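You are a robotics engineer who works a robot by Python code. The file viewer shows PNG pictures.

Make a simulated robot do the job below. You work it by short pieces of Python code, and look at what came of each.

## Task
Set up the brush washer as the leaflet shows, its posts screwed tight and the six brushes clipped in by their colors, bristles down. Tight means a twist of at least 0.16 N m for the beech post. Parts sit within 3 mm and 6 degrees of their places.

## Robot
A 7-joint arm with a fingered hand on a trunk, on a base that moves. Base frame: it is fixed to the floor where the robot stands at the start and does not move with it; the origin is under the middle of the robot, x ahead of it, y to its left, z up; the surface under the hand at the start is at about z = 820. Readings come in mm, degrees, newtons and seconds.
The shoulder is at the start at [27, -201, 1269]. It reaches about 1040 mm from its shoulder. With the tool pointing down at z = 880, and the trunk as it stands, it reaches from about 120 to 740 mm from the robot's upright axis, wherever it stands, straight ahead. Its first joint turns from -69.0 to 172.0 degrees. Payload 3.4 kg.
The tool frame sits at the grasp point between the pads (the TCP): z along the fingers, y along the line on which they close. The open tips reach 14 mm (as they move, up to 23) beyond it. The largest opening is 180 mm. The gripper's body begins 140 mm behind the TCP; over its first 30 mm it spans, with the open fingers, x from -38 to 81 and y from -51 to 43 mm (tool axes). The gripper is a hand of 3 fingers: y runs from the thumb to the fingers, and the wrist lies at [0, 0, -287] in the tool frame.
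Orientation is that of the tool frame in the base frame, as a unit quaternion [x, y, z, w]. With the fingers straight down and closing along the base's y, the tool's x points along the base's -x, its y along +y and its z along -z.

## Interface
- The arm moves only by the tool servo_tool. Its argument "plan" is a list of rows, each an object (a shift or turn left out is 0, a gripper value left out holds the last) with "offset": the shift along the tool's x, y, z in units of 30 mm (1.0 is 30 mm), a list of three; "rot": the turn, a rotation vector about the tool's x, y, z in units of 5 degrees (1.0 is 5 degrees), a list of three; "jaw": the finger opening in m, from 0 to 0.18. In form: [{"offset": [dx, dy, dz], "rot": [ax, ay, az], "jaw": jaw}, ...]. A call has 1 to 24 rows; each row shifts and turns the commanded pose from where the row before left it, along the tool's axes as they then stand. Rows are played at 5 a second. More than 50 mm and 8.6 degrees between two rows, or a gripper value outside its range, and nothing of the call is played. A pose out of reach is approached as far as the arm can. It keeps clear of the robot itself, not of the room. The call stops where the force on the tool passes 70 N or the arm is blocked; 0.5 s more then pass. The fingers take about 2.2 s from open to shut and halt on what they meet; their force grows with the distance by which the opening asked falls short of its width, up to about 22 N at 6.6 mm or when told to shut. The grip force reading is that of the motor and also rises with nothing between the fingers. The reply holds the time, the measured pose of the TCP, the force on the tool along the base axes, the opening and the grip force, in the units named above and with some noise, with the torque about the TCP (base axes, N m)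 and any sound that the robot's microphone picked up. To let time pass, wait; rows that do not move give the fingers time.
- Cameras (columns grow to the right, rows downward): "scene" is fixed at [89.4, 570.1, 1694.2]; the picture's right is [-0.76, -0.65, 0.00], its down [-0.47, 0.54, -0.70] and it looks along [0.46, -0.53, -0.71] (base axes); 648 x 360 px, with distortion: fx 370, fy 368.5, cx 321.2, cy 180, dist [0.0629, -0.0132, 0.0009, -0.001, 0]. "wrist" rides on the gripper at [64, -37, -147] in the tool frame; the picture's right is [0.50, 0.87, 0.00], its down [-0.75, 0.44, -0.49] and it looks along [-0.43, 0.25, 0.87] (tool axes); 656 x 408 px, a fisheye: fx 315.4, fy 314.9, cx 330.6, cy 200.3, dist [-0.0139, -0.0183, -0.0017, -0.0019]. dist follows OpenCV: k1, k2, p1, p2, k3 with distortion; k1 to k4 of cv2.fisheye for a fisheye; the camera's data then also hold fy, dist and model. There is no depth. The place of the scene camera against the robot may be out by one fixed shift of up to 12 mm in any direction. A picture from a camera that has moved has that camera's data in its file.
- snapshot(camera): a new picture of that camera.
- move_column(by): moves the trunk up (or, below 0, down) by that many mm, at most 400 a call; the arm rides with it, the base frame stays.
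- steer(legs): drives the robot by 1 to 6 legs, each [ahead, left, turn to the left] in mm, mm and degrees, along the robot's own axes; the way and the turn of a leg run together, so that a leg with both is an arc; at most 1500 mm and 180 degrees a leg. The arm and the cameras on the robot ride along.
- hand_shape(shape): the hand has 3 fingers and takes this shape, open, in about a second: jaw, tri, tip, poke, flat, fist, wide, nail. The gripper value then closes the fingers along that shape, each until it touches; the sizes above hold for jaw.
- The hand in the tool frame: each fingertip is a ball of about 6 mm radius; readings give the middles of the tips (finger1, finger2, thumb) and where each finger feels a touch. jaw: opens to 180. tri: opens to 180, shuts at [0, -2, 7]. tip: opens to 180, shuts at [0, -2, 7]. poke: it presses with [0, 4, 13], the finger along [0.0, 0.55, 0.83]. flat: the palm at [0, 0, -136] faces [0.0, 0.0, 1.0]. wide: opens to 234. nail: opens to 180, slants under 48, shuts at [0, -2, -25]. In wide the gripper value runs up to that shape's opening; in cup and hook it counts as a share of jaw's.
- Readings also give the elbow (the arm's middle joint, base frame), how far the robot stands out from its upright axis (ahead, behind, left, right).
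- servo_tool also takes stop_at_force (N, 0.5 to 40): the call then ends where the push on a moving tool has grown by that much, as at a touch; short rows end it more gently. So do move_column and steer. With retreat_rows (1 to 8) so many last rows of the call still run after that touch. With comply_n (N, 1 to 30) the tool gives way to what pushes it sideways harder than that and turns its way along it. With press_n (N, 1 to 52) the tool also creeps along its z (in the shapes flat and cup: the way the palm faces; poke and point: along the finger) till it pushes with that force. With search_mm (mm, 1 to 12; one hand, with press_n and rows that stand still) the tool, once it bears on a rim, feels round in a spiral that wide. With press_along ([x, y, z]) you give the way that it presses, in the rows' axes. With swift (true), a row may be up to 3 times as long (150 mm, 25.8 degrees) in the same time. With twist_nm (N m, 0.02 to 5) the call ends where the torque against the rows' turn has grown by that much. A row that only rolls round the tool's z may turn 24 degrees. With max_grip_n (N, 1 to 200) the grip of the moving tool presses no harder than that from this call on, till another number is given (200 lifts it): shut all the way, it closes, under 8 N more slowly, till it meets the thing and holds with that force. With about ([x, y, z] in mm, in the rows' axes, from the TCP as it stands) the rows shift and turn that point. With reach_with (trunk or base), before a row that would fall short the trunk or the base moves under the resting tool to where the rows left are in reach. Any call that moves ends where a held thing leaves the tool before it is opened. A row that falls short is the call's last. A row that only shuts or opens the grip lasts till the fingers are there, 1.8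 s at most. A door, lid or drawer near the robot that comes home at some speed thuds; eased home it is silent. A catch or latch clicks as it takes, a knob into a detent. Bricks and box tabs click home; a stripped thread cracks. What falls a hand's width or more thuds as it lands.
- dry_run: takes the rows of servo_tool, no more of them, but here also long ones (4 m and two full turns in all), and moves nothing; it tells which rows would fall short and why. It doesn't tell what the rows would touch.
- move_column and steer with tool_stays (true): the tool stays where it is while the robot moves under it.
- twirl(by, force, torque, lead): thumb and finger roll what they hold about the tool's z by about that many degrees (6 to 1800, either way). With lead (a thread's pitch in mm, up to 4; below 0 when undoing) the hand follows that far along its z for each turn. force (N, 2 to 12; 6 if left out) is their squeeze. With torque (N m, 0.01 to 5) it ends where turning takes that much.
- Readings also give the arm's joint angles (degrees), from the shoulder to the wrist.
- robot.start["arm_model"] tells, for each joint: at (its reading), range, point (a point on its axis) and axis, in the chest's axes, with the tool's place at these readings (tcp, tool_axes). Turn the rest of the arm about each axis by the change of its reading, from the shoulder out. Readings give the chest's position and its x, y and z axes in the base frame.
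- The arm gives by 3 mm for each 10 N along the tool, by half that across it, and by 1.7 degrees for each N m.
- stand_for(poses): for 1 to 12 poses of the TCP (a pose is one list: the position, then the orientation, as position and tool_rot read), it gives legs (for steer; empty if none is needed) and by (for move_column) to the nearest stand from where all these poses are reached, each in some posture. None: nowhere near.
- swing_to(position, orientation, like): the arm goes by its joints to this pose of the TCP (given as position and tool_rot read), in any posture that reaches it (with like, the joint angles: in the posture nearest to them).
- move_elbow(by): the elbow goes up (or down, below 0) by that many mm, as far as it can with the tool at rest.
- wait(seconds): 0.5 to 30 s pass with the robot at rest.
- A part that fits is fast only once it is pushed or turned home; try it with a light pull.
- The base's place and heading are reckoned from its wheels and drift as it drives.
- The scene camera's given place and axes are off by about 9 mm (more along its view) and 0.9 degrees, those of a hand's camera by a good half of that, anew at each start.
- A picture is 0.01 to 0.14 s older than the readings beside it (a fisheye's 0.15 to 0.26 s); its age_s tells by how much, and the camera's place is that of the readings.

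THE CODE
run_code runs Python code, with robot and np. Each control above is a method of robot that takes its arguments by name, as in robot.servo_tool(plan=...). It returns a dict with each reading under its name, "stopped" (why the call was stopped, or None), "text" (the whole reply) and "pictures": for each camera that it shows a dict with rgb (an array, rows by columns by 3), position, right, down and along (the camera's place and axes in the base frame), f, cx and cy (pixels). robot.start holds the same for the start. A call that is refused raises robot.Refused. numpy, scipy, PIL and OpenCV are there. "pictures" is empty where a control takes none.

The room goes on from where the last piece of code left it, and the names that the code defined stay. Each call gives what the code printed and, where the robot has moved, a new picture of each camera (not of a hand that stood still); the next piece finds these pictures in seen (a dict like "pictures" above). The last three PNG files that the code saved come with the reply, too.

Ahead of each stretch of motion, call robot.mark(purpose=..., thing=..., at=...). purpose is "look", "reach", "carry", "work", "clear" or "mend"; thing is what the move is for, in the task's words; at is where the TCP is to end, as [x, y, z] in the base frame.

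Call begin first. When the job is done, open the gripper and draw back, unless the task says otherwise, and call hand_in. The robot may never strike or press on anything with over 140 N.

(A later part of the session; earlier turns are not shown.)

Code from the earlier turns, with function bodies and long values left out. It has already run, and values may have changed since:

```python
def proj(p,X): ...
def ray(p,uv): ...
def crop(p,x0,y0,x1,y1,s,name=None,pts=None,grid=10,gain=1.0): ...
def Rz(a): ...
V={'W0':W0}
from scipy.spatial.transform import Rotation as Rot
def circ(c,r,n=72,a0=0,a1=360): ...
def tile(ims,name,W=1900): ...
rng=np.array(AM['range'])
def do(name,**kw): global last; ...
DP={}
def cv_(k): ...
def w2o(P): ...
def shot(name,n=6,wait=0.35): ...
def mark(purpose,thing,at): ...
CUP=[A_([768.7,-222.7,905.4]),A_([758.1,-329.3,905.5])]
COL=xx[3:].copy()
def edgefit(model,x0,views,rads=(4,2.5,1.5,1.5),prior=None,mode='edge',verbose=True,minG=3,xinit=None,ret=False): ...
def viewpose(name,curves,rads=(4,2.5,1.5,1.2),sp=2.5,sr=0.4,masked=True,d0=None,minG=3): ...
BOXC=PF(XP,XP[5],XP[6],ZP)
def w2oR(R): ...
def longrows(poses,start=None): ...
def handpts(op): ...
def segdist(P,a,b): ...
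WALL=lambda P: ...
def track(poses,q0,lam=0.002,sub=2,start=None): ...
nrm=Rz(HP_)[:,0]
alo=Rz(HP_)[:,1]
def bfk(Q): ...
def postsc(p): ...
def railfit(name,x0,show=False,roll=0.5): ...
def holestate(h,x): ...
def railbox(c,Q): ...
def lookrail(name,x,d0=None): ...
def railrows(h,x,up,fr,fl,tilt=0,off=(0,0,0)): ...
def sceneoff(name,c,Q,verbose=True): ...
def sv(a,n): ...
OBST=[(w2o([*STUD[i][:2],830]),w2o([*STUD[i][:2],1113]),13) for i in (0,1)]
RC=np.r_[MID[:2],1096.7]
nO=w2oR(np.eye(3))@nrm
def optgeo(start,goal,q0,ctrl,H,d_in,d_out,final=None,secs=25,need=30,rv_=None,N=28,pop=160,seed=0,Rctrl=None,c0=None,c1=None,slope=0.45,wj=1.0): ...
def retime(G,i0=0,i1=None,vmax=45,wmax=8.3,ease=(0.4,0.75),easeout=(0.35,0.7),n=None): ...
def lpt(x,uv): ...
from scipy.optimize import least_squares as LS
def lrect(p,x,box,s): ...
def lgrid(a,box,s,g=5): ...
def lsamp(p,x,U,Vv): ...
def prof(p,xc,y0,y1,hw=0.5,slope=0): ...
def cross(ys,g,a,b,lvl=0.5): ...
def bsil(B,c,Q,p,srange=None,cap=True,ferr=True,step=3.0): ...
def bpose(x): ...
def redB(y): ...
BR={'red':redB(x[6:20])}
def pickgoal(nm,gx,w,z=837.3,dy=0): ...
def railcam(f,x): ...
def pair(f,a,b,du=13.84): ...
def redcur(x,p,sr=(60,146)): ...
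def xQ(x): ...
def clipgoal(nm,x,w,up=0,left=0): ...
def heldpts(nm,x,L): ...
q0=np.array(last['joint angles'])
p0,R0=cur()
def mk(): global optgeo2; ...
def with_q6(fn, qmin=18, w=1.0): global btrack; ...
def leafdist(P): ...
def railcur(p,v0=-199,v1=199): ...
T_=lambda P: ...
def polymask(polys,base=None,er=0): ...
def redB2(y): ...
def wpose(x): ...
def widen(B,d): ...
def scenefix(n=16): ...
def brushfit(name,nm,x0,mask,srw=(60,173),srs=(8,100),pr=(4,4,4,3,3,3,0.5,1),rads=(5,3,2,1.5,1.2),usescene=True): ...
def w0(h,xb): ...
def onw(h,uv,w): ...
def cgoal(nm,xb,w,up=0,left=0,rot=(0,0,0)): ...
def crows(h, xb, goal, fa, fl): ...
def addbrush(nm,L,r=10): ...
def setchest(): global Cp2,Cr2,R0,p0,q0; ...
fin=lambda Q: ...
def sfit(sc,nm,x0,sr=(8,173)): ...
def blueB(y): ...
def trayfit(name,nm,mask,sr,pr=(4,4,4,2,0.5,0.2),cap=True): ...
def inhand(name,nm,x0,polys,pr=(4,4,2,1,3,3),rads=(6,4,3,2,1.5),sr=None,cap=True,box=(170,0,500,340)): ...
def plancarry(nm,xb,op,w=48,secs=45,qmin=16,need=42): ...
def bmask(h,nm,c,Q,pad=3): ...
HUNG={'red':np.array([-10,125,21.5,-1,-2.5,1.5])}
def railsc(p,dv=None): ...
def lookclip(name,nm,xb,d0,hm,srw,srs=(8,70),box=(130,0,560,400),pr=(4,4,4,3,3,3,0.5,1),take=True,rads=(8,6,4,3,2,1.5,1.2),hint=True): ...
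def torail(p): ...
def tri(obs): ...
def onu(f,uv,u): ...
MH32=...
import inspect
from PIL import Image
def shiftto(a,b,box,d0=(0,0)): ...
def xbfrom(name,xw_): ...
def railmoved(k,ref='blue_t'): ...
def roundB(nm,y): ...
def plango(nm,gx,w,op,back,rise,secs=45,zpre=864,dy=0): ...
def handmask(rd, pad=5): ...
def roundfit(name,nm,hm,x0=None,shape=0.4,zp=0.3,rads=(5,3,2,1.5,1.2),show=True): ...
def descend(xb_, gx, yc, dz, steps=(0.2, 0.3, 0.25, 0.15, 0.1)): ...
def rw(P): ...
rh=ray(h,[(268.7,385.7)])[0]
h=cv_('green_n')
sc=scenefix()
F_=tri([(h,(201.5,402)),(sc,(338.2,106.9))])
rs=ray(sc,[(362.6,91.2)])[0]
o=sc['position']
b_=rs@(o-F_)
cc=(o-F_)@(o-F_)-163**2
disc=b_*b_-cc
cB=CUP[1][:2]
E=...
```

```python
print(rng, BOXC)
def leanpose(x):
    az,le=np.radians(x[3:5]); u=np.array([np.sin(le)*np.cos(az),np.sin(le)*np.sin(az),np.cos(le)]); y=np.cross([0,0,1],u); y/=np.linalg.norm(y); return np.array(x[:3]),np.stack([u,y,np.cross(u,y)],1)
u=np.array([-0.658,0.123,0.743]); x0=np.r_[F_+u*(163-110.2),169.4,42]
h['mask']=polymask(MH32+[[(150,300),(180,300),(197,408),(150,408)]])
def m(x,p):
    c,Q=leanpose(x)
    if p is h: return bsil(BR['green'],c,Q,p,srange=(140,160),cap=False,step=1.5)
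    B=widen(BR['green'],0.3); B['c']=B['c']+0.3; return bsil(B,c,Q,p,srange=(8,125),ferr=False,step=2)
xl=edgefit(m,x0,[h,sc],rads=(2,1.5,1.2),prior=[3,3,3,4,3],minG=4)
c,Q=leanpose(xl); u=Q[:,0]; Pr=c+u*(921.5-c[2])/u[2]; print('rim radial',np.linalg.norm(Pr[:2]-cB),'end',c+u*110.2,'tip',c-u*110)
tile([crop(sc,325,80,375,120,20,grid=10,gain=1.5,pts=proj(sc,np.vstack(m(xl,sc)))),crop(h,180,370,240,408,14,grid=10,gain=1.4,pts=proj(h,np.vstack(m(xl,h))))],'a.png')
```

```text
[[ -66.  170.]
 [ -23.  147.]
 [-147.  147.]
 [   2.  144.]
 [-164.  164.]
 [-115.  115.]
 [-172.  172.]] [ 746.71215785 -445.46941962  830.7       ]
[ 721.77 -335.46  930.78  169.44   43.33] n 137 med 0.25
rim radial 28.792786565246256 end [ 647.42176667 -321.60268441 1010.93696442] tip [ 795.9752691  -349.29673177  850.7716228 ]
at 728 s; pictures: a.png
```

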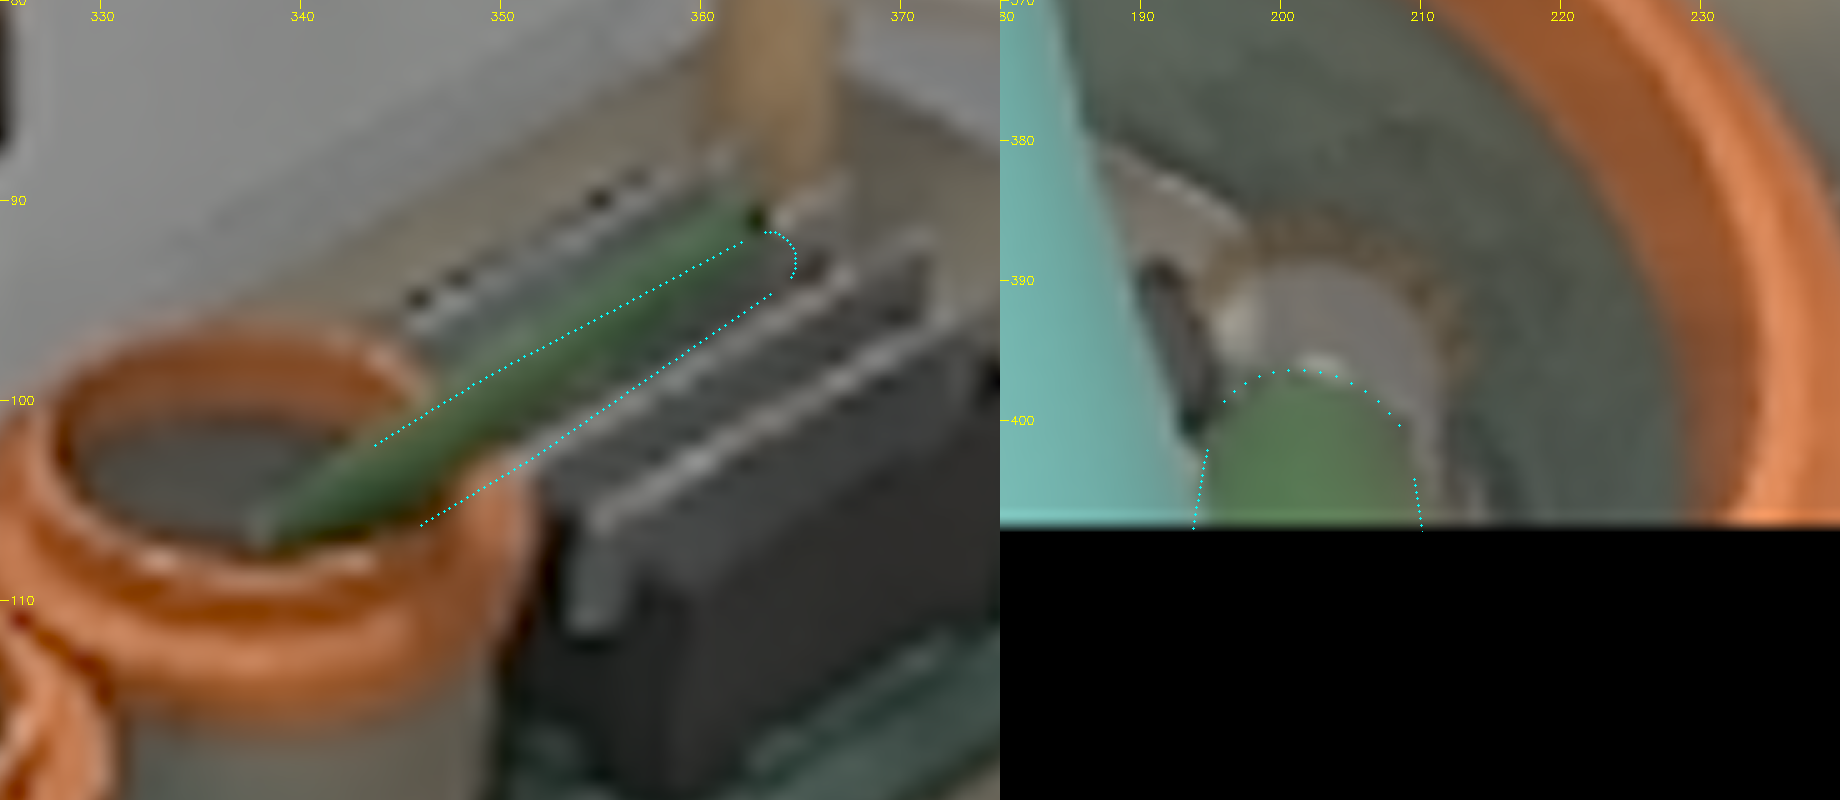

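```python
def resl(x):
    c,Q=leanpose(x); u=Q[:,0]; E=c+u*108; F=c-u*52.8; Pr=c+u*(921.5-c[2])/u[2]
    a,b=proj(sc,[E,F]); n=np.array([-(b-a)[1],(b-a)[0]]); n/=np.linalg.norm(n)
    return np.r_[(proj(h,F)[0]-[201.7,402.5])/1.0,(a-[362,91.5])/0.5,(np.array([[350,99.4],[344,103.6]])-a)@n/0.4,(np.linalg.norm(Pr[:2]-cB)-(35.7-7.7/u[2]))/1.0,(b[0]-338.3)/1.0]
s_=LS(resl,x0); xl=s_.x; print(xl.round(1),resl(xl).round(1),np.sqrt(np.diag(np.linalg.inv(s_.jac.T@s_.jac))).round(1))
cG,QG=leanpose(xl); uG=QG[:,0]; print('end',(cG+uG*110).round(),'tip',(cG-uG*110).round())
def cyl(P,c,r,z0,z1):
    d=np.stack([np.linalg.norm(P[...,:2]-c[:2],axis=-1)-r,np.maximum(P[...,2]-z1,z0-P[...,2])],-1); return np.linalg.norm(np.maximum(d,0),axis=-1)+np.minimum(d.max(-1),0)
def fine(P,r):  # world frame
    d=[P[...,2]-830]
    for c_ in CUP: d+=[cyl(P,c_,39,830,921.5),cyl(P,c_,50.4,830,912)]
    q=P-BOXC; e=np.stack([np.abs(q@nrm)-42,np.abs(q@alo)-66,P[...,2]-905],-1); d.append(np.linalg.norm(np.maximum(e,0),axis=-1)+np.minimum(e.max(-1),0))
    Po=P.reshape(-1,3)+(w2o(cG)-cG); d+=[(segdist(Po,a,b)-rr).reshape(P.shape[:-1]) for a,b,rr in OBST]
    return np.min(d,0)-r
setchest(); Hh=np.vstack([handpts(30),[[0,0,z,45] for z in (-190,-230)],[[0,0,-287,62]]])
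def sidegoal(az,el,gx):
    z=np.array([np.cos(np.radians(el))*np.cos(np.radians(az)),np.cos(np.radians(el))*np.sin(np.radians(az)),np.sin(np.radians(el))]); x=uG-z*(uG@z); x/=np.linalg.norm(x); R=np.stack([x,np.cross(z,x),z],1)
    return cG+uG*gx-R@np.array([0,-5.3,6]),R,np.degrees(np.arcsin(uG@z))
for az in (-110,-100,-90,-80,-70,50,60,70,80,90):
    for el in (-10,0,8):
        t_,R_,sl=sidegoal(az,el,34)
        if abs(sl)>13: continue
        cl=fine(t_+Hh[:,:3]@R_.T,Hh[:,3]); n=16; rv=Rot.from_matrix(w2oR(R_)@R0.T).as_rotvec()
        path=[(p0+(w2o(t_)-p0)*s-nO*70*np.sin(np.pi*s),Rot.from_rotvec(rv*s).as_matrix()@R0) for s in np.arange(1,n+1)/n]; Q_,e=track(path,q0)
        print(az,el,'slant %.0f'%sl,'clear %.0f'%cl.min(),Hh[cl.argmin()].round(),'q',Q_[-1].round(),'err %.3f'%e,'turn %.0f'%np.degrees(np.linalg.norm(rv)))
```

```text
[ 724.2 -334.1  932.8  167.8   41.3] [ 0.1 -0.5 -0.2 -0.3  0.6  0.7 -0.3  0.9] [2.7 2.1 3.5 2.  0.9]
end [ 653. -319. 1015.] tip [ 795. -349.  850.]
-110 -10 slant -2 clear -13 [ -25.  -25. -150.   16.] q [  66.   -4.   53.    2. -127. -103. -109.] err 0.396 turn 113
-110 0 slant 5 clear -20 [ -38.   22. -103.   10.] q [  60.  -11.   72.   17. -155.  -97. -112.] err 0.207 turn 108
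-110 8 slant 11 clear -26 [ -31.   18. -121.   10.] q [  60.   -4.   83.    2. -164. -106. -107.] err 0.181 turn 106
-100 -10 slant -9 clear -11 [-52.  30. -69.  10.] q [  51.  -17.   42.   37. -122.  -84. -126.] err 0.462 turn 104
-100 0 slant -1 clear -14 [-41.  24. -95.  10.] q [  52.  -14.   49.   27. -138.  -88. -117.] err 0.230 turn 100
-100 8 slant 5 clear -17 [ -35.   20. -112.   10.] q [  56.   -5.   59.    6. -153.  -99. -107.] err 0.114 turn 97
-90 0 slant -8 clear -3 [-31.  18.  -6.  12.] q [  41.  -20.   42.   50. -135.  -71. -124.] err 0.263 turn 91
-90 8 slant -2 clear -5 [-31.  18.  -6.  12.] q [  42.  -19.   49.   44. -149.  -74. -115.] err 0.122 turn 88
-80 8 slant -8 clear -3 [-31.  18.  -6.  12.] q [  33.  -22.   44.   60. -149.  -58. -118.] err 0.119 turn 79
50 8 slant -12 clear 12 [-55.  32. -60.  10.] q [  57.   50.  -74.   17. -164.  -95.  -60.] err 0.234 turn 61
60 0 slant -12 clear 16 [-31.  18.  -6.  12.] q [  65.   44.  -81.    2. -164. -106.  -57.] err 0.280 turn 73
60 8 slant -5 clear 14 [-31.  18.  -6.  12.] q [  61.   45.  -62.    4. -164. -107.  -56.] err 0.488 turn 70
70 -10 slant -13 clear 19 [-31.  18.  -6.  12.] q [  72.   51.  -91.   18. -164. -101.  -62.] err 0.465 turn 86
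70 0 slant -5 clear 17 [-31.  18.  -6.  12.] q [  66.   45.  -65.    4. -164. -112.  -55.] err 0.710 turn 82
70 8 slant 1 clear 15 [-31.  18.  -6.  12.] q [  57.   49.  -58.   17. -164. -107.  -56.] err 0.672 turn 79
80 -10 slant -6 clear 19 [-31.  18.  -6.  12.] q [  70.   51.  -77.   19. -164. -107.  -60.] err 0.804 turn 95
80 0 slant 1 clear 16 [ -25.  -25. -150.   16.] q [  62.   50.  -64.   17. -164. -108.  -55.] err 0.818 turn 91
80 8 slant 7 clear -3 [   0.    0. -190.   45.] q [  62.   42.  -48.    2. -164. -115.  -48.] err 0.849 turn 88
90 -10 slant 0 clear 18 [-31.  18.  -6.  12.] q [  71.   44.  -65.    3. -164. -115.  -52.] err 1.018 turn 103
90 0 slant 8 clear 5 [ -25.  -25. -150.   16.] q [  66.   43.  -51.    2. -164. -115.  -45.] err 1.009 turn 99
at 728 s; pictures: none, as the robot has not moved
```

```python
def dry(t_,R_):
    tx=robot.dry_run(plan=longrows([(w2o(t_),w2oR(R_))],(p0,R0)))['text']; return tx[:330].replace('\n',' | ')
for az,el,gx in ((-85,8,40),(-80,8,40),(55,8,34),(60,4,34),(70,4,34)):
    t_,R_,sl=sidegoal(az,el,gx); print(az,el,'slant %.0f'%sl,'clear %.0f'%fine(t_+Hh[:,:3]@R_.T,Hh[:,3]).min(),dry(t_,R_))
    print('    ',robot.stand_for(poses=[list(w2o(t_))+list(Rot.from_matrix(w2oR(R_)).as_quat())])['text'][:200].replace('\n',' | '))
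def axgoal(c,u,lever,alpha,yhint=alo):
    y=yhint-u*(yhint@u); y/=np.linalg.norm(y); R=np.stack([np.cross(y,-u),y,-u],1)@Rot.from_rotvec([0,np.radians(-alpha),0]).as_matrix()
    return c+u*lever-R@np.array([0,-1.5,6.5]),R
for al in (0,10,15,20):
    t_,R_=axgoal(cG,uG,25,al); cl=fine(t_+Hh[:,:3]@R_.T,Hh[:,3]); print('axial pick',al,R_[:,2].round(2),'clear %.0f'%cl.min(),Hh[cl.argmin()].round(),dry(t_,R_)[:120])
    t_,R_=axgoal(RC+8.4*alo-24*nrm,np.array([0,0,1.]),25,al); cl=fine(t_+Hh[:,:3]@R_.T,Hh[:,3]); print('   at clip',al,R_[:,2].round(2),'clear %.0f'%cl.min(),Hh[cl.argmin()].round(),dry(t_,R_)[:200])
```

```text
-85 8 slant -5 clear 2 every row is in reach | fingertips at the last pose, as now bent (base frame): [[675.0, -329.0, 967.0], [700.0, -331.0, 939.0], [712.0, -325.0, 973.0]]
     legs: [] | by: -100.0
-80 8 slant -8 clear 3 every row is in reach | fingertips at the last pose, as now bent (base frame): [[675.0, -331.0, 967.0], [699.0, -331.0, 939.0], [712.0, -324.0, 973.0]]
     legs: [] | by: -100.0
55 8 slant -9 clear 13 would fall short: row 1 (row 1: joint 5 at its end (1 is at the shoulder); short by 24.0 mm and 9.0 degrees; the last pose is in reach with the trunk moved by -150.0 mm; with reach_with the robot looks for a place from which the rows are in reach) | fingertips at the last pose, as now bent (base frame): [[703.0, -330.0, 983.0], [7
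     legs: [[0.0, -75.0, 0.0]] | by: -300.0
60 4 slant -9 clear 15 would fall short: row 1 (row 1: joint 5 at its end (1 is at the shoulder); short by 34.0 mm and 13.0 degrees; the last pose is in reach with the trunk moved by -200.0 mm; with reach_with the robot looks for a place from which the rows are in reach) | fingertips at the last pose, as now bent (base frame): [[703.0, -328.0, 983.0], [
     legs: [[0.0, -75.0, 0.0]] | by: -300.0
70 4 slant -2 clear 16 would fall short: row 1 (row 1: joint 5 at its end (1 is at the shoulder); short by 53.0 mm and 24.0 degrees; the last pose is in reach with the trunk moved by -300.0 mm; with reach_with the robot looks for a place from which the rows are in reach) | fingertips at the last pose, as now bent (base frame): [[703.0, -327.0, 983.0], [
     legs: [[0.0, -150.0, 0.0]] | by: -300.0
axial pick 0 [ 0.65 -0.14 -0.75] clear 17 [25. 14.  6. 12.] would fall short: row 1 (row 1: joint 2, 5 at its end (1 is at the shoulder); short by 114.0 mm and 112.0 degrees; anoth
   at clip 0 [ 0.  0. -1.] clear -10 [-25.  14.   6.  12.] would fall short: row 1 (row 1: joint 3, 5 at its end (1 is at the shoulder); short by 3.0 mm and 91.0 degrees; the last pose is in reach with the trunk moved by 50.0 mm; with reach_with the robot loo
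axial pick 10 [ 0.77 -0.15 -0.63] clear 12 [25. 14.  6. 12.] would fall short: row 1 (row 1: joint 2, 5 at its end (1 is at the shoulder); short by 96.0 mm and 94.0 degrees; another
   at clip 10 [ 0.17 -0.02 -0.98] clear -6 [-25.  14.   6.  12.] would fall short: row 1 (row 1: joint 3, 5 at its end (1 is at the shoulder); short by 3.0 mm and 103.0 degrees; another posture of the arm reaches the last pose; with reach_with the robot looks for a
axial pick 15 [ 0.82 -0.15 -0.56] clear 10 [25. 14.  6. 12.] would fall short: row 1 (row 1: joint 2, 5 at its end (1 is at the shoulder); short by 82.0 mm and 80.0 degrees; another
   at clip 15 [ 0.26 -0.03 -0.97] clear -6 [ -0. -28.   6.  12.] would fall short: row 1 (row 1: joint 3, 5 at its end (1 is at the shoulder); short by 2.0 mm and 104.0 degrees; another posture of the arm reaches the last pose; with reach_with the robot looks for a
axial pick 20 [ 0.86 -0.16 -0.48] clear 8 [25. 14.  6. 12.] would fall short: row 1 (row 1: joint 2, 5 at its end (1 is at the shoulder); short by 51.0 mm and 52.0 degrees; another
   at clip 20 [ 0.34 -0.03 -0.94] clear -6 [ -0. -28.   6.  12.] would fall short: row 1 (row 1: joint 3, 5 at its end (1 is at the shoulder); short by 2.0 mm and 105.0 degrees; another posture of the arm reaches the last pose; with reach_with the robot looks for a
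at 728 s; pictures: scene, wrist
```

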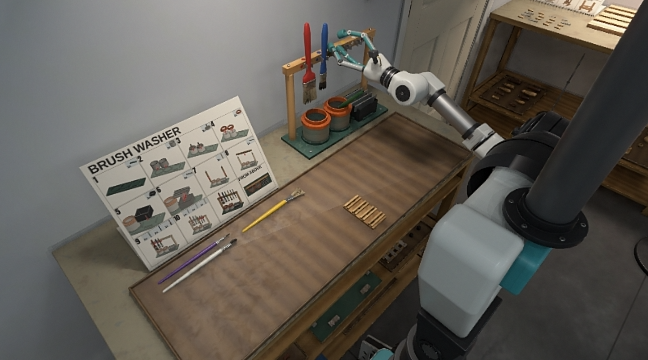

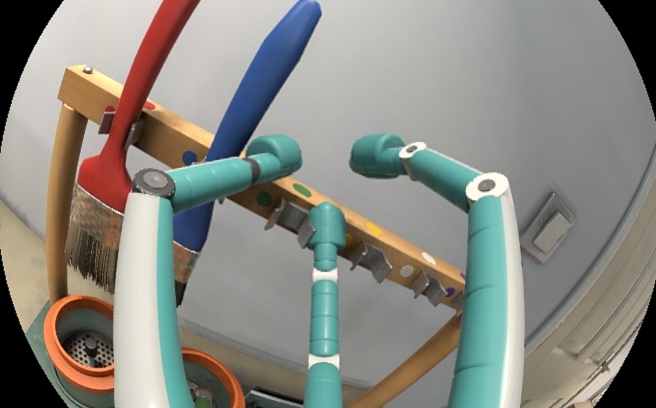

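```python
print('wall w',[round(float(-WALL(w2o(RC)[None])[0]),1)])
res_=[]
for roll in (0,60,-60,120,-120,180):
    for az in (-100,-90,-80,-70):
        for el in (-8,0,8):
            t_,R_,sl=sidegoal(az,el,32)
            if abs(sl)>12: continue
            # roll 60, 180, -60 put the single finger on the other side of the handle
            R2=R_@Rz(roll); side=1 if roll%120==0 else -1
            t2=cG+uG*32-R_@np.array([0,-5.3*side,6])
            cl=fine(t2+Hh[:,:3]@R2.T,Hh[:,3])
            if cl.min()>4:
                tx=dry(t2,R2); res_.append((roll,az,el)); print(roll,az,el,'slant %.0f'%sl,'clear %.0f'%cl.min(),Hh[cl.argmin()].round(),'turn %.0f'%np.degrees(Rot.from_matrix(w2oR(R2)@R0.T).magnitude()),tx[:170] if not tx.startswith('every') else 'OK')
```

```text
wall w [112.9]
60 -100 -8 slant -7 clear 5 [-41.  24. -95.  10.] turn 132 OK
60 -90 0 slant -8 clear 8 [-55.  32. -60.  10.] turn 121 OK
-60 -90 0 slant -8 clear 8 [ -0. -64. -60.  10.] turn 87 would fall short: row 1 (row 1: joint 2, 5 at its end (1 is at the shoulder); short by 107.0 mm and 53.0 degrees; another posture of the arm reaches the last pose; with r
at 728 s; pictures: scene, wrist
```

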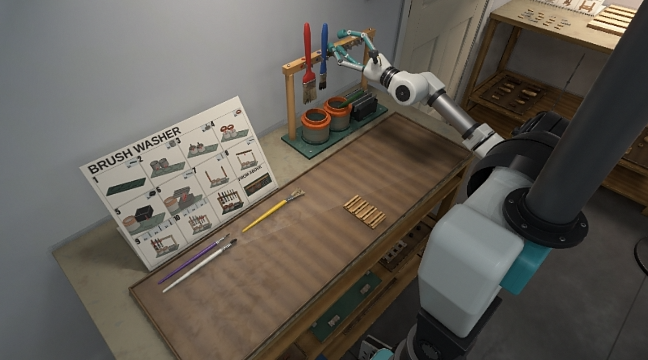

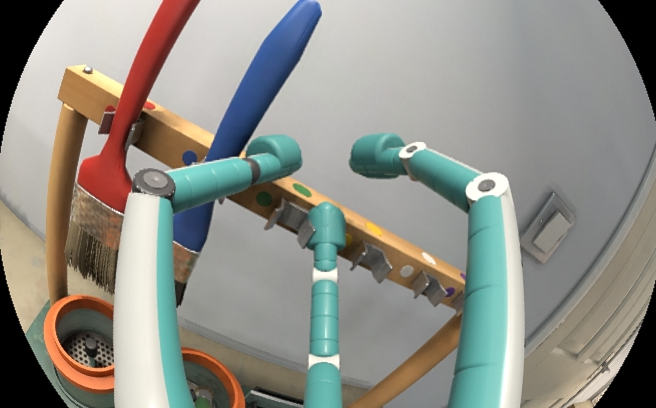

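```python
up_=np.array([0,0,1.])
def Rclip(alpha,gam): return Rot.from_rotvec(-alo*np.radians(alpha)).as_matrix()@Rz(gam)@np.stack([nrm,-alo,-up_],1)
def minrot(a,b): v=np.cross(a,b); return Rot.from_rotvec(v/np.linalg.norm(v)*np.arccos(a@b)).as_matrix()
TIPC=np.array([0,-1.0,6.5])
for alpha,gam,lev in ((12,30,24),(12,40,24),(15,35,24),(12,35,26),(8,35,25)):
    Rc=Rclip(alpha,gam); tc=RC+8.4*alo-24*nrm+up_*lev-Rc@TIPC; Rp=minrot(up_,uG)@Rc; tp=cG+uG*lev-Rp@TIPC
    H20=np.vstack([handpts(12),[[0,0,z,45] for z in (-190,-230)],[[0,0,-287,62]]]); H32=np.vstack([handpts(30),H20[-3:]])
    cl=fine(tp+H32[:,:3]@Rp.T,H32[:,3]); P=tc+H32[:,:3]@Rc.T; cb,Qb=wpose(HUNG['blue']); db=segdist(P,cb+up_*100,cb-up_*100)-H32[:,3]-9
    tips=np.array([tc+Rc@np.array([12.5*np.cos(a),12.5*np.sin(a)-1,6.5]) for a in np.radians([30,150,270])])
    print(alpha,gam,lev,'z',Rc[:,2].round(2),'pick clear %.0f'%cl.min(),'blue clear %.0f'%db.min(),H32[db.argmin()].round(),'tips w,v,up',[(rw(t_)-[0,8.4,RC[2]]).round() .tolist() for t_ in tips])
    print('   pick',dry(tp,Rp)[:140]); print('   clip',dry(tc,Rc)[:140])
    n=16; path=[]
    for (pa,Ra),(pb,Rb) in (((p0,R0),(w2o(tp),w2oR(Rp))),((w2o(tp),w2oR(Rp)),(w2o(tc),w2oR(Rc)))):
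        rv=Rot.from_matrix(Rb@Ra.T).as_rotvec(); path+=[(pa+(pb-pa)*s-nO*80*np.sin(np.pi*s),Rot.from_rotvec(rv*s).as_matrix()@Ra) for s in np.arange(1,n+1)/n]
    Q_,e=track(path,q0); print('   q pick',Q_[n].round(),'q clip',Q_[-1].round(),'err %.3f'%e,'min|q6|',np.abs(Q_[:,5]).min().round())
```

```text
12 30 24 z [ 0.21 -0.02 -0.98] pick clear 14 blue clear 8 [ -0. -36.  -6.  12.] tips w,v,up [[12.0, 0.0, 27.0], [30.0, -11.0, 23.0], [30.0, 11.0, 23.0]]
   pick every row is in reach | fingertips at the last pose, as now bent (base frame): [[724.0, -329.0, 968.0], [703.0, -347.0, 943.0], [707.0, -310
   clip every row is in reach | fingertips at the last pose, as now bent (base frame): [[802.0, -331.0, 1125.0], [768.0, -345.0, 1117.0], [772.0, -3
   q pick [  10.   58.   -0.  102. -137.   54. -105.] q clip [  84.   36.  -29.   41. -140.  107. -131.] err 0.001 min|q6| 12.0
12 40 24 z [ 0.21 -0.02 -0.98] pick clear 13 blue clear 13 [ -0. -33.  -2.  12.] tips w,v,up [[12.0, 2.0, 27.0], [28.0, -12.0, 23.0], [32.0, 10.0, 22.0]]
   pick every row is in reach | fingertips at the last pose, as now bent (base frame): [[724.0, -326.0, 967.0], [704.0, -348.0, 946.0], [705.0, -312
   clip every row is in reach | fingertips at the last pose, as now bent (base frame): [[802.0, -327.0, 1124.0], [772.0, -347.0, 1117.0], [768.0, -3
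   q pick [  11.   61.   -5.  102. -136.   51. -112.] q clip [  85.   37.  -30.   41. -138.  106. -140.] err 0.001 min|q6| 12.0
15 35 24 z [ 0.26 -0.03 -0.97] pick clear 13 blue clear 11 [ -0. -33.  -2.  12.] tips w,v,up [[12.0, 1.0, 27.0], [29.0, -11.0, 23.0], [31.0, 10.0, 22.0]]
   pick every row is in reach | fingertips at the last pose, as now bent (base frame): [[723.0, -327.0, 969.0], [704.0, -348.0, 944.0], [706.0, -311
   clip every row is in reach | fingertips at the last pose, as now bent (base frame): [[802.0, -329.0, 1126.0], [770.0, -346.0, 1117.0], [770.0, -3
   q pick [   7.   59.    0.  103. -138.   49. -108.] q clip [  81.   39.  -28.   47. -137.  105. -133.] err 0.001 min|q6| 12.0
12 35 26 z [ 0.21 -0.02 -0.98] pick clear 16 blue clear 11 [ -0. -36.  -6.  12.] tips w,v,up [[12.0, 1.0, 29.0], [29.0, -11.0, 25.0], [31.0, 10.0, 24.0]]
   pick every row is in reach | fingertips at the last pose, as now bent (base frame): [[722.0, -327.0, 969.0], [702.0, -347.0, 946.0], [705.0, -311
   clip every row is in reach | fingertips at the last pose, as now bent (base frame): [[802.0, -329.0, 1127.0], [770.0, -346.0, 1119.0], [770.0, -3
   q pick [  10.   60.   -2.  102. -136.   53. -108.] q clip [  85.   37.  -30.   41. -139.  106. -136.] err 0.001 min|q6| 12.0
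8 35 25 z [ 0.14 -0.01 -0.99] pick clear 16 blue clear 10 [ -0. -36.  -6.  12.] tips w,v,up [[12.0, 1.0, 27.0], [29.0, -11.0, 24.0], [31.0, 10.0, 24.0]]
   pick every row is in reach | fingertips at the last pose, as now bent (base frame): [[724.0, -328.0, 968.0], [702.0, -347.0, 945.0], [704.0, -311
   clip every row is in reach | fingertips at the last pose, as now bent (base frame): [[802.0, -329.0, 1124.0], [770.0, -346.0, 1119.0], [770.0, -3
   q pick [  15.   61.   -6.  100. -134.   57. -109.] q clip [  90.   33.  -32.   31. -142.  106. -139.] err 0.001 min|q6| 12.0
at 728 s; pictures: scene, wrist
```

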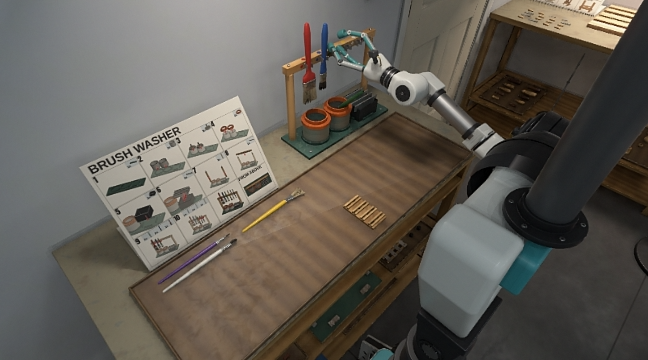

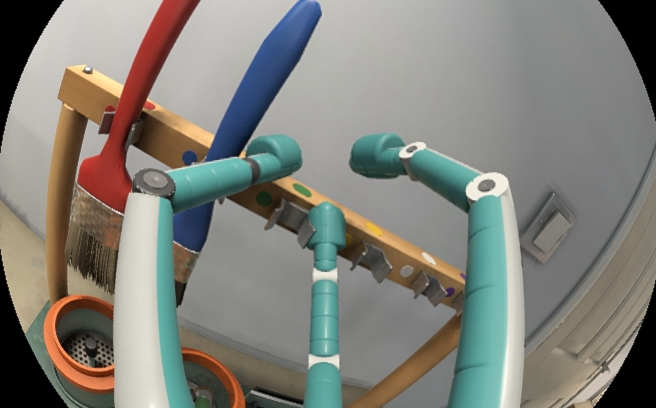

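```python
Rc=Rclip(13,35); Rp=minrot(up_,uG)@Rc; tpre=cG+uG*133-Rp@TIPC
OBST.append((w2o(cG+uG*106),w2o(cG-uG*20),7))
setchest(); ps0=[(p0-nO*b+[0,0,z],R0) for b,z in zip([1.5,8,19],[3,4.5,5])]; pa=ps0[-1][0]; Pg=w2o(tpre); Rg=w2oR(Rp); Q0_,e=track(ps0,q0)
ctrl=[pa+(Pg-pa)*s+np.array([-35,0,30])*np.sin(np.pi*s) for s in (.15,.38,.62,.85)]
G=optgeo((pa,R0),(Pg,Rg),Q0_[-1],ctrl,handpts(36)[::2],-nO*35,w2oR(np.eye(3))@uG*30,secs=20,need=35,slope=0.5)
ps=ps0+retime(G,wmax=7.5,vmax=32,ease=(0.5,0.8),easeout=(0.3,0.65)); Q_,e=track(ps,q0); print(len(ps),e)
for (p,R),q in zip(ps,Q_[1:]): print(p.round(0),R[:,2].round(2),R[:,0].round(2),q.round(0))
print(robot.dry_run(plan=longrows(ps,(p0,R0)))['text'][:60]); OBST.pop()
```

```text
gens 26 cost 193
len 167 turn 56; clear [ 9. 13. 17. 20. 24. 28. 31. 35. 38. 43. 47. 51. 56. 59. 60. 57. 55. 53.
 50. 46. 42. 38. 35. 33. 29. 25. 23. 19.] arm 145.0 
  end [[-15.0, 78.0, 20.0, 117.0, -129.0, 51.0, -93.0], [-4.0, 61.0, 20.0, 118.0, -131.0, 63.0, -108.0]] maxstep 2.0 margin 25.0 min|q6| 12.0 err 0.0 elbow [  73. -409. 1194.]
13 0.0013938417836864068
[ 770. -329. 1132.] [ 0.99 -0.09  0.11] [-0.11  0.04  0.99] [   9.   44.    9.   96. -128.   11. -100.]
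[ 764. -329. 1134.] [ 0.99 -0.09  0.11] [-0.11  0.04  0.99] [   8.   44.   10.   97. -128.   12.  -99.]
[ 753. -328. 1134.] [ 0.99 -0.09  0.11] [-0.11  0.04  0.99] [   6.   44.   12.   99. -128.   12.  -99.]
[ 740. -326. 1132.] [ 0.99 -0.08  0.09] [-0.08  0.06  0.99] [   3.   44.   14.  101. -128.   15.  -99.]
[ 732. -324. 1125.] [ 1.   -0.07  0.01] [-0.    0.12  0.99] [   2.   47.   15.  103. -128.   20. -100.]
[ 719. -322. 1117.] [ 0.99 -0.05 -0.09] [0.1  0.19 0.98] [  -0.   50.   17.  106. -129.   27. -100.]
[ 702. -320. 1109.] [ 0.98 -0.05 -0.18] [0.19 0.26 0.95] [  -3.   54.   19.  109. -129.   33. -100.]
[ 686. -317. 1102.] [ 0.96 -0.06 -0.28] [0.28 0.33 0.9 ] [  -5.   57.   21.  112. -129.   40.  -99.]
[ 671. -312. 1094.] [ 0.93 -0.08 -0.37] [0.37 0.4  0.84] [  -6.   61.   22.  115. -129.   47.  -99.]
[ 655. -309. 1081.] [ 0.88 -0.1  -0.46] [0.45 0.46 0.77] [  -7.   64.   22.  117. -129.   52.  -99.]
[ 639. -309. 1062.] [ 0.84 -0.12 -0.53] [0.51 0.52 0.68] [  -9.   67.   22.  118. -129.   57. -100.]
[ 631. -311. 1046.] [ 0.81 -0.14 -0.58] [0.55 0.55 0.63] [  -9.   68.   21.  118. -129.   58. -101.]
[ 633. -313. 1037.] [ 0.8  -0.14 -0.58] [0.55 0.56 0.62] [  -8.   69.   19.  117. -130.   58. -101.]
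every row is in reach
fingertips at the last pose, as now be
at 728 s; pictures: scene, wrist
```

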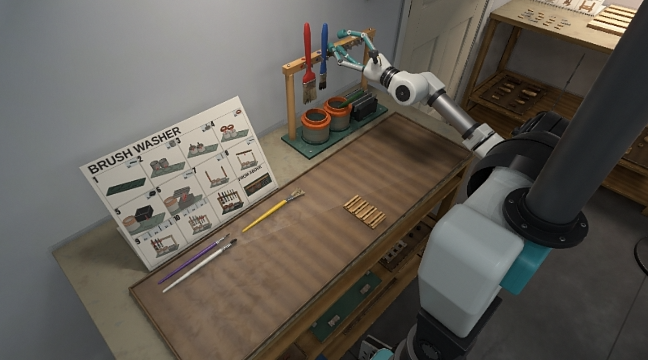

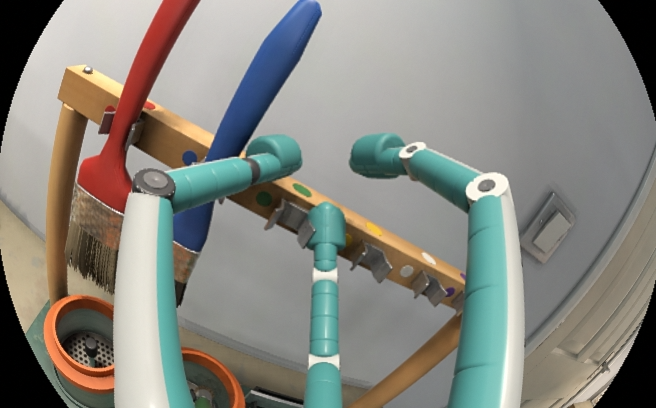

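```python
mark('mend','green brush',ps[-1][0])
r=do('servo_tool',plan=longrows(ps,(p0,R0)))
h=shot('green_o',10,wait=0.4); sc=scenefix(); V['green_o']['sc']=sc; railmoved('green_o')
V['green_o']['mask']=polymask(MH32)
pts=np.vstack([proj(h,np.vstack(bsil(BR['green'],cG,QG,h,srange=(6,160))))]+[proj(h,circ((*CUP[i][:2],921.5),COL[1],60)) for i in (0,1)])
crop(h,130,0,560,400,3.3,'a.png',pts=pts,grid=20,gain=1.3); None
```

```text
t 730.8 stopped: None | pos [632.2, -312.0, 1036.5] z [ 0.798 -0.146 -0.585] y [ 0.235 -0.818  0.525] F [0.2, 0.6, 0.0] T [0.03, -0.01, 0.05] open 29.4 gf 0.0
   q [-8.7, 69.4, 19.1, 118.6, -130.4, 58.3, -99.6] tips [[18.8, 10.7, 7.8], [-18.1, 9.8, 7.9], [0.3, -22.0, 8.1]]
    {"joints allow a turn about the tool's z of": [340.0, -80.0]}
Traceback (most recent call last):
  File "code21", line 11, in shot
    STAND[name]=NOW; p['mask']=fmask(p)
                               ~~~~~^^^
  File "code88", line 5, in fmask
    if tips[:,2].mean()>-15: return fmask_old(p)
                                    ~~~~~~~~~^^^
  File "code13", line 6, in fmask
    uv=proj(f,tips).astype(int)
       ~~~~^^^^^^^^
  File "code2", line 14, in proj
    X=np.atleast_2d(np.array(X,float)); c=(X-p['position'])@Rc(p)
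                                                            ~~^^^
TypeError: 'numpy.ndarray' object is not callable
at 731 s; pictures: scene, wrist
```

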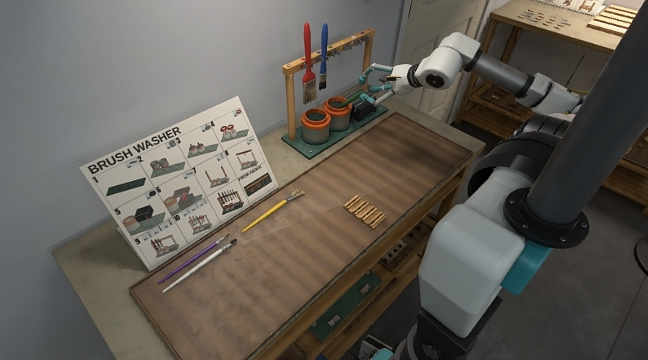

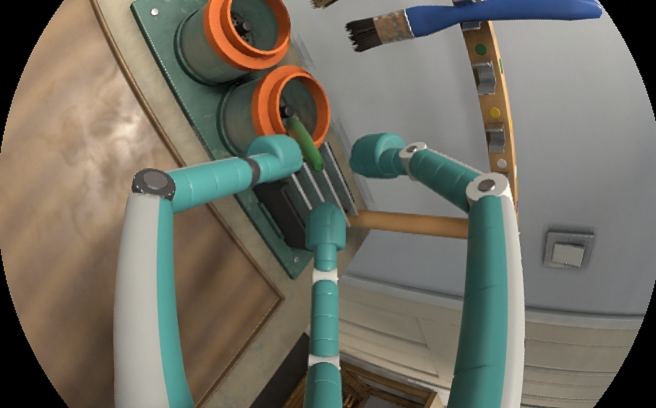

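```python
RCL=Rc.copy(); RPK=Rp.copy()
def Rc(p): return np.array([p['right'],p['down'],p['along']],float).T
import ast,textwrap,types
bad=set()
for n_,f_ in list(globals().items()):
    if isinstance(f_,types.FunctionType) and f_.__globals__ is globals():
        try: tr=ast.parse(textwrap.dedent(inspect.getsource(f_)))
        except Exception: continue
        loc={x.id for x in ast.walk(tr) if isinstance(x,ast.Name) and isinstance(x.ctx,ast.Store)}|{x.arg for x in ast.walk(tr) if isinstance(x,ast.arg)}|{x.name for x in ast.walk(tr) if isinstance(x,ast.FunctionDef)}
        for x in ast.walk(tr):
            if isinstance(x,ast.Call) and isinstance(x.func,ast.Name) and x.func.id not in loc and x.func.id in globals() and not callable(globals()[x.func.id]): bad.add((n_,x.func.id))
print(bad)
h=shot('green_o',10,wait=0.4); sc=scenefix(); V['green_o']['sc']=sc; railmoved('green_o')
V['green_o']['mask']=polymask(MH32)
pts=np.vstack([proj(h,np.vstack(bsil(BR['green'],cG,QG,h,srange=(6,160))))]+[proj(h,np.vstack(railsc(h)))])
crop(h,170,0,530,280,4.5,'a.png',pts=pts,grid=20,gain=1.3); None
```

```text
{('flow', 'path'), ('dryf', 'path'), ('qtrack', 'path')}
scene shift [ 0.45 -1.52]
rail L [-0.  0.] rail R [-0.02 -0.02] blue top [ 0.01 -0.04]
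at 731 s; pictures: a.png
```

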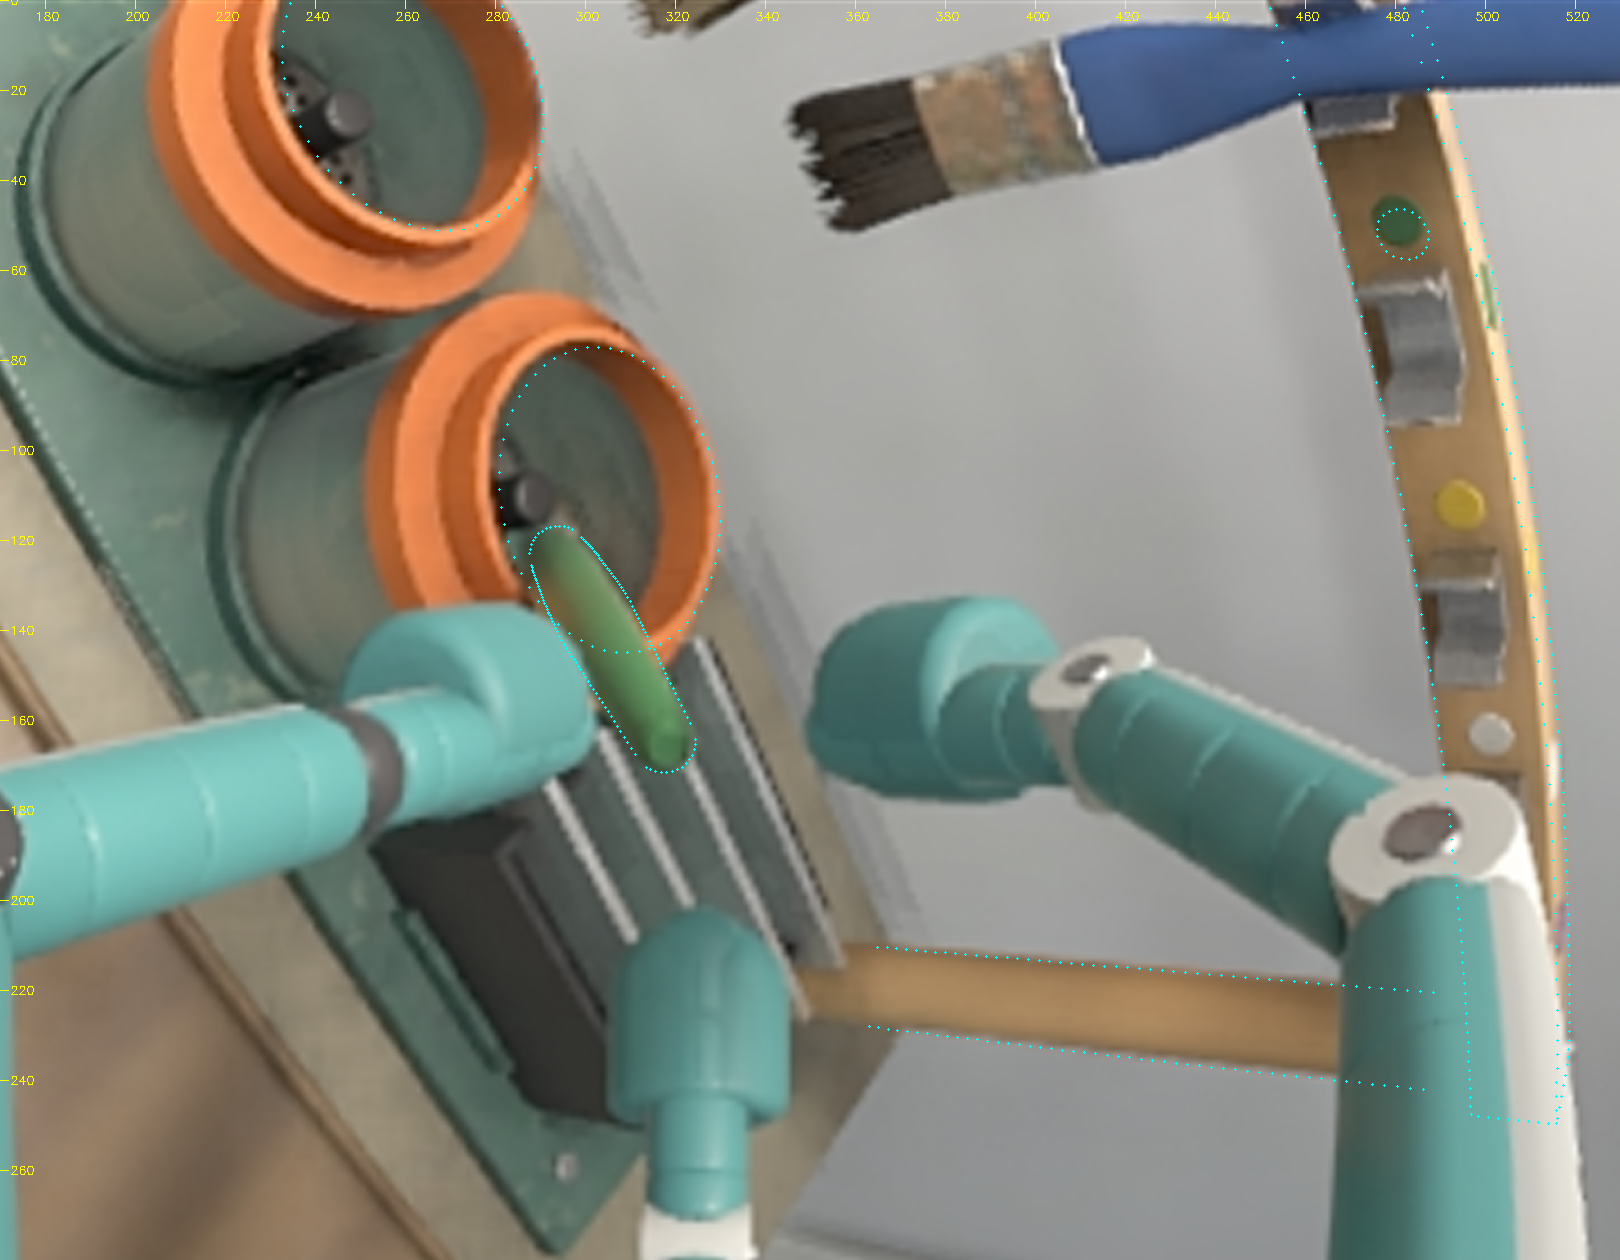

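```python
hn=cv_('green_n'); hn['mask']=polymask(MH32+[[(150,300),(180,300),(197,408),(150,408)]])
V['green_o']['mask']=polymask(MH32+bmask(h,'blue',*wpose(HUNG['blue']),pad=6)+[[(285,110),(305,110),(330,170),(308,175)]])
ho=viewpose('green_o',railsc,rads=(4,3,2,1.5,1.2),sp=4,sr=0.6,minG=5); ho['mask']=polymask(MH32)
def mG(x,p):
    c,Q=leanpose(x)
    return bsil(BR['green'],c,Q,p,srange=(140,160),cap=False,step=1.5) if p is hn else bsil(BR['green'],c,Q,p,srange=(6,160),step=3)
xl2=edgefit(mG,xl,[ho,hn],rads=(3,2,1.5,1.2),prior=[2.5,2.5,2.5,2,1.5],minG=4)
cG,QG=leanpose(xl2); uG=QG[:,0]; print('resid',resl.__call__(xl2).round(1) if False else '', 'scene end',proj(sc,cG+uG*108).round(1),'rim radial',np.linalg.norm((cG+uG*(921.5-cG[2])/uG[2])[:2]-cB).round(1))
t,R=ho['T']; print('end in tool',(R.T@(cG+uG*110-t)).round(1),'axis',(R.T@uG).round(3))
tile([crop(ho,260,70,360,190,9,pts=proj(ho,np.vstack(mG(xl2,ho)+[circ((*CUP[1][:2],921.5),COL[1],60)])),grid=10,gain=1.3),crop(sc,325,75,385,120,14,grid=10,gain=1.5,pts=proj(sc,np.array([cG+uG*s for s in range(-50,111,10)])))],'a.png')
```

```text
green_o pose corr [ 1.04 -2.29 -0.97 -0.15 -0.46 -0.17]
[ 722.44 -333.7   934.87  167.44   41.1 ] n 82 med 0.28
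resid  scene end [[362.2  90.9]] rim radial 25.2
end in tool [-1.4 -5.5 24.5] axis [ 0.193  0.137 -0.972]
at 731 s; pictures: a.png
```

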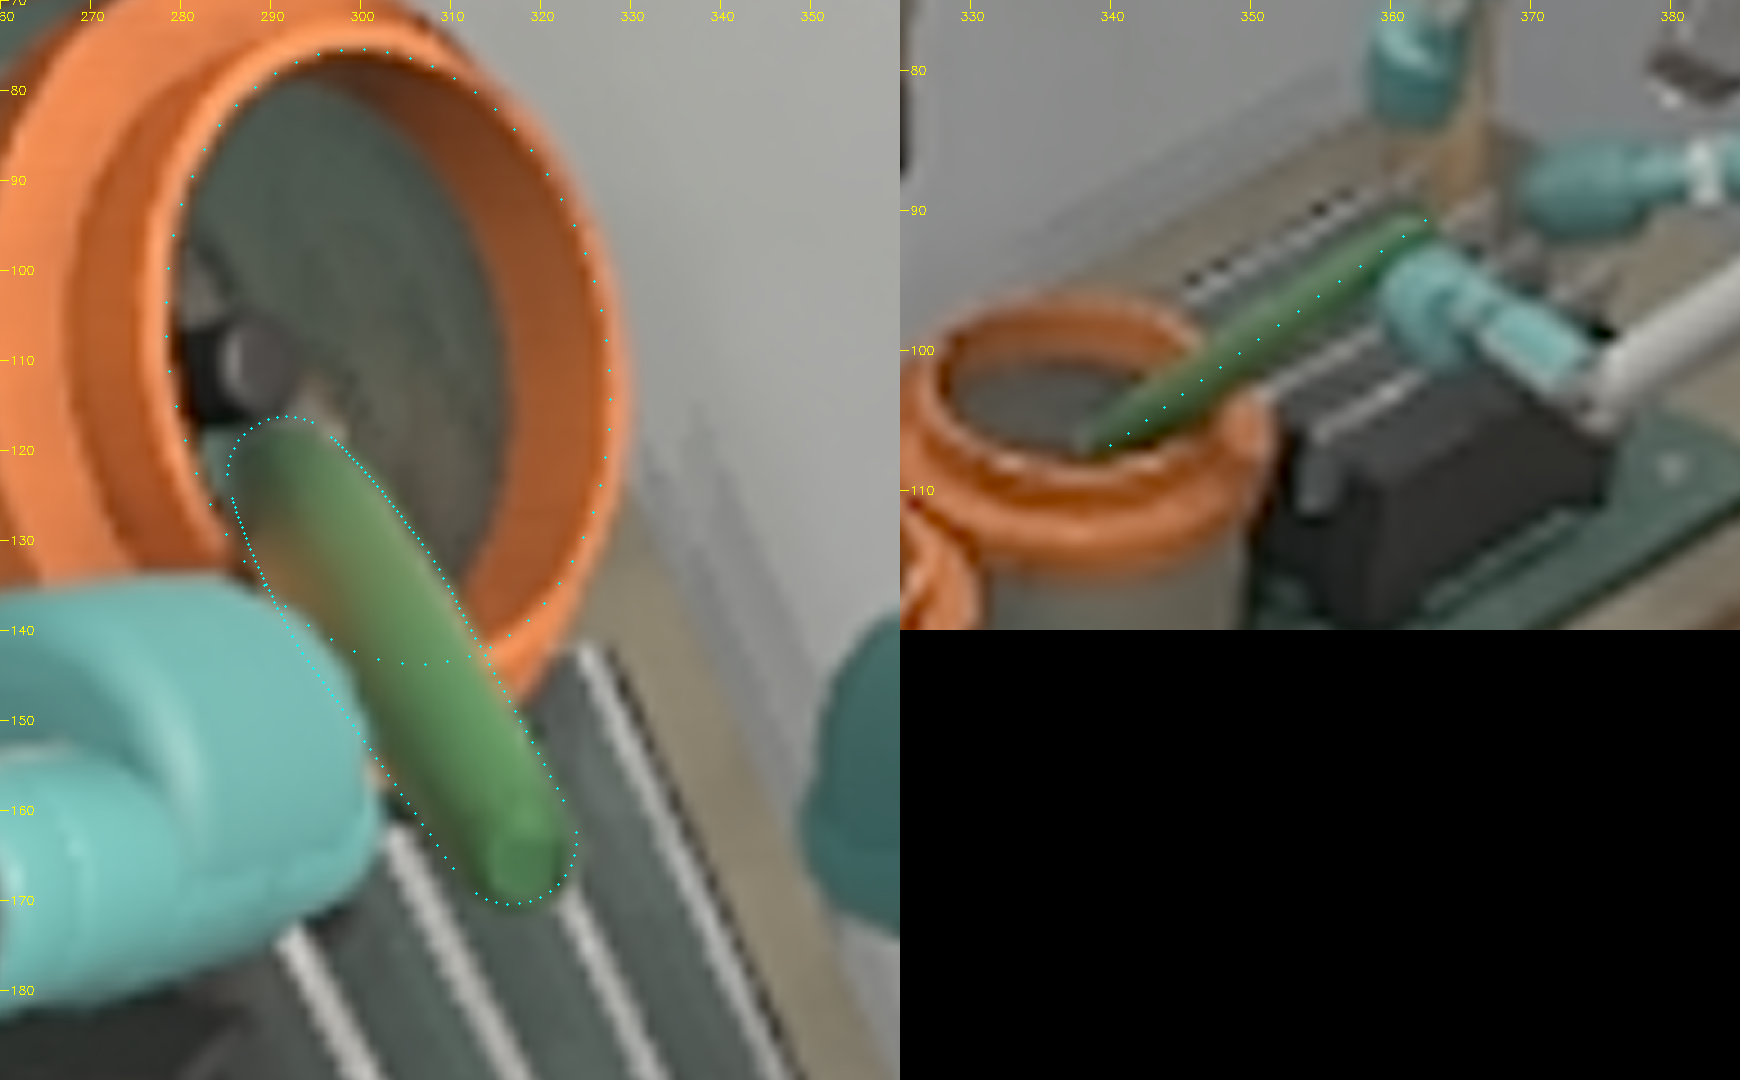

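```python
TIPC=np.array([0.2,-0.7,6.8]); tg=cG+uG*24-R@TIPC; d=tg-t; da=uG*(d@uG); print((d-da).round(1),d@uG)
print('clear',fine(tg+Hh[:,:3]@R.T,Hh[:,3]).min().round(1))
ps=[(t+da*a+(d-da)*b,R) for a,b in zip(np.cumsum([.07,.16,.21,.21,.17,.11,.05,.02]),[.7,1,1,1,1,1,1,1])]
mark('mend','green brush',w2o(tg))
r=do('servo_tool',plan=longrows(ps,(t,R)))
h=shot('green_p',10,wait=0.4); sc=scenefix(); V['green_p']['sc']=sc; DP['green_p']=DP['green_o'].copy(); h=cv_('green_p')
pts=np.vstack([proj(h,np.vstack(bsil(BR['green'],cG,QG,h,srange=(6,160))))]+[proj(h,np.vstack(railsc(h)))])
crop(h,150,0,560,408,3.3,'a.png',pts=pts,grid=20,gain=1.3); None
```

```text
[ 0.6  2.9 -0.1] -104.17080272315658
clear 16.2
t 732.7 stopped: None | pos [700.3, -324.5, 958.1] z [ 0.798 -0.147 -0.584] y [ 0.233 -0.819  0.524] F [-0.6, -0.2, -0.3] T [-0.02, -0.01, -0.03] open 29.4 gf 0.0
   q [8.9, 60.9, -2.2, 104.7, -137.8, 52.0, -105.2] tips [[18.8, 10.7, 7.8], [-18.1, 9.8, 7.9], [0.3, -22.0, 8.1]]
    {"joints allow a turn about the tool's z of": [340.0, -80.0]}
scene shift [ 0.5  -1.52]
at 733 s; pictures: scene, wrist, a.png
```

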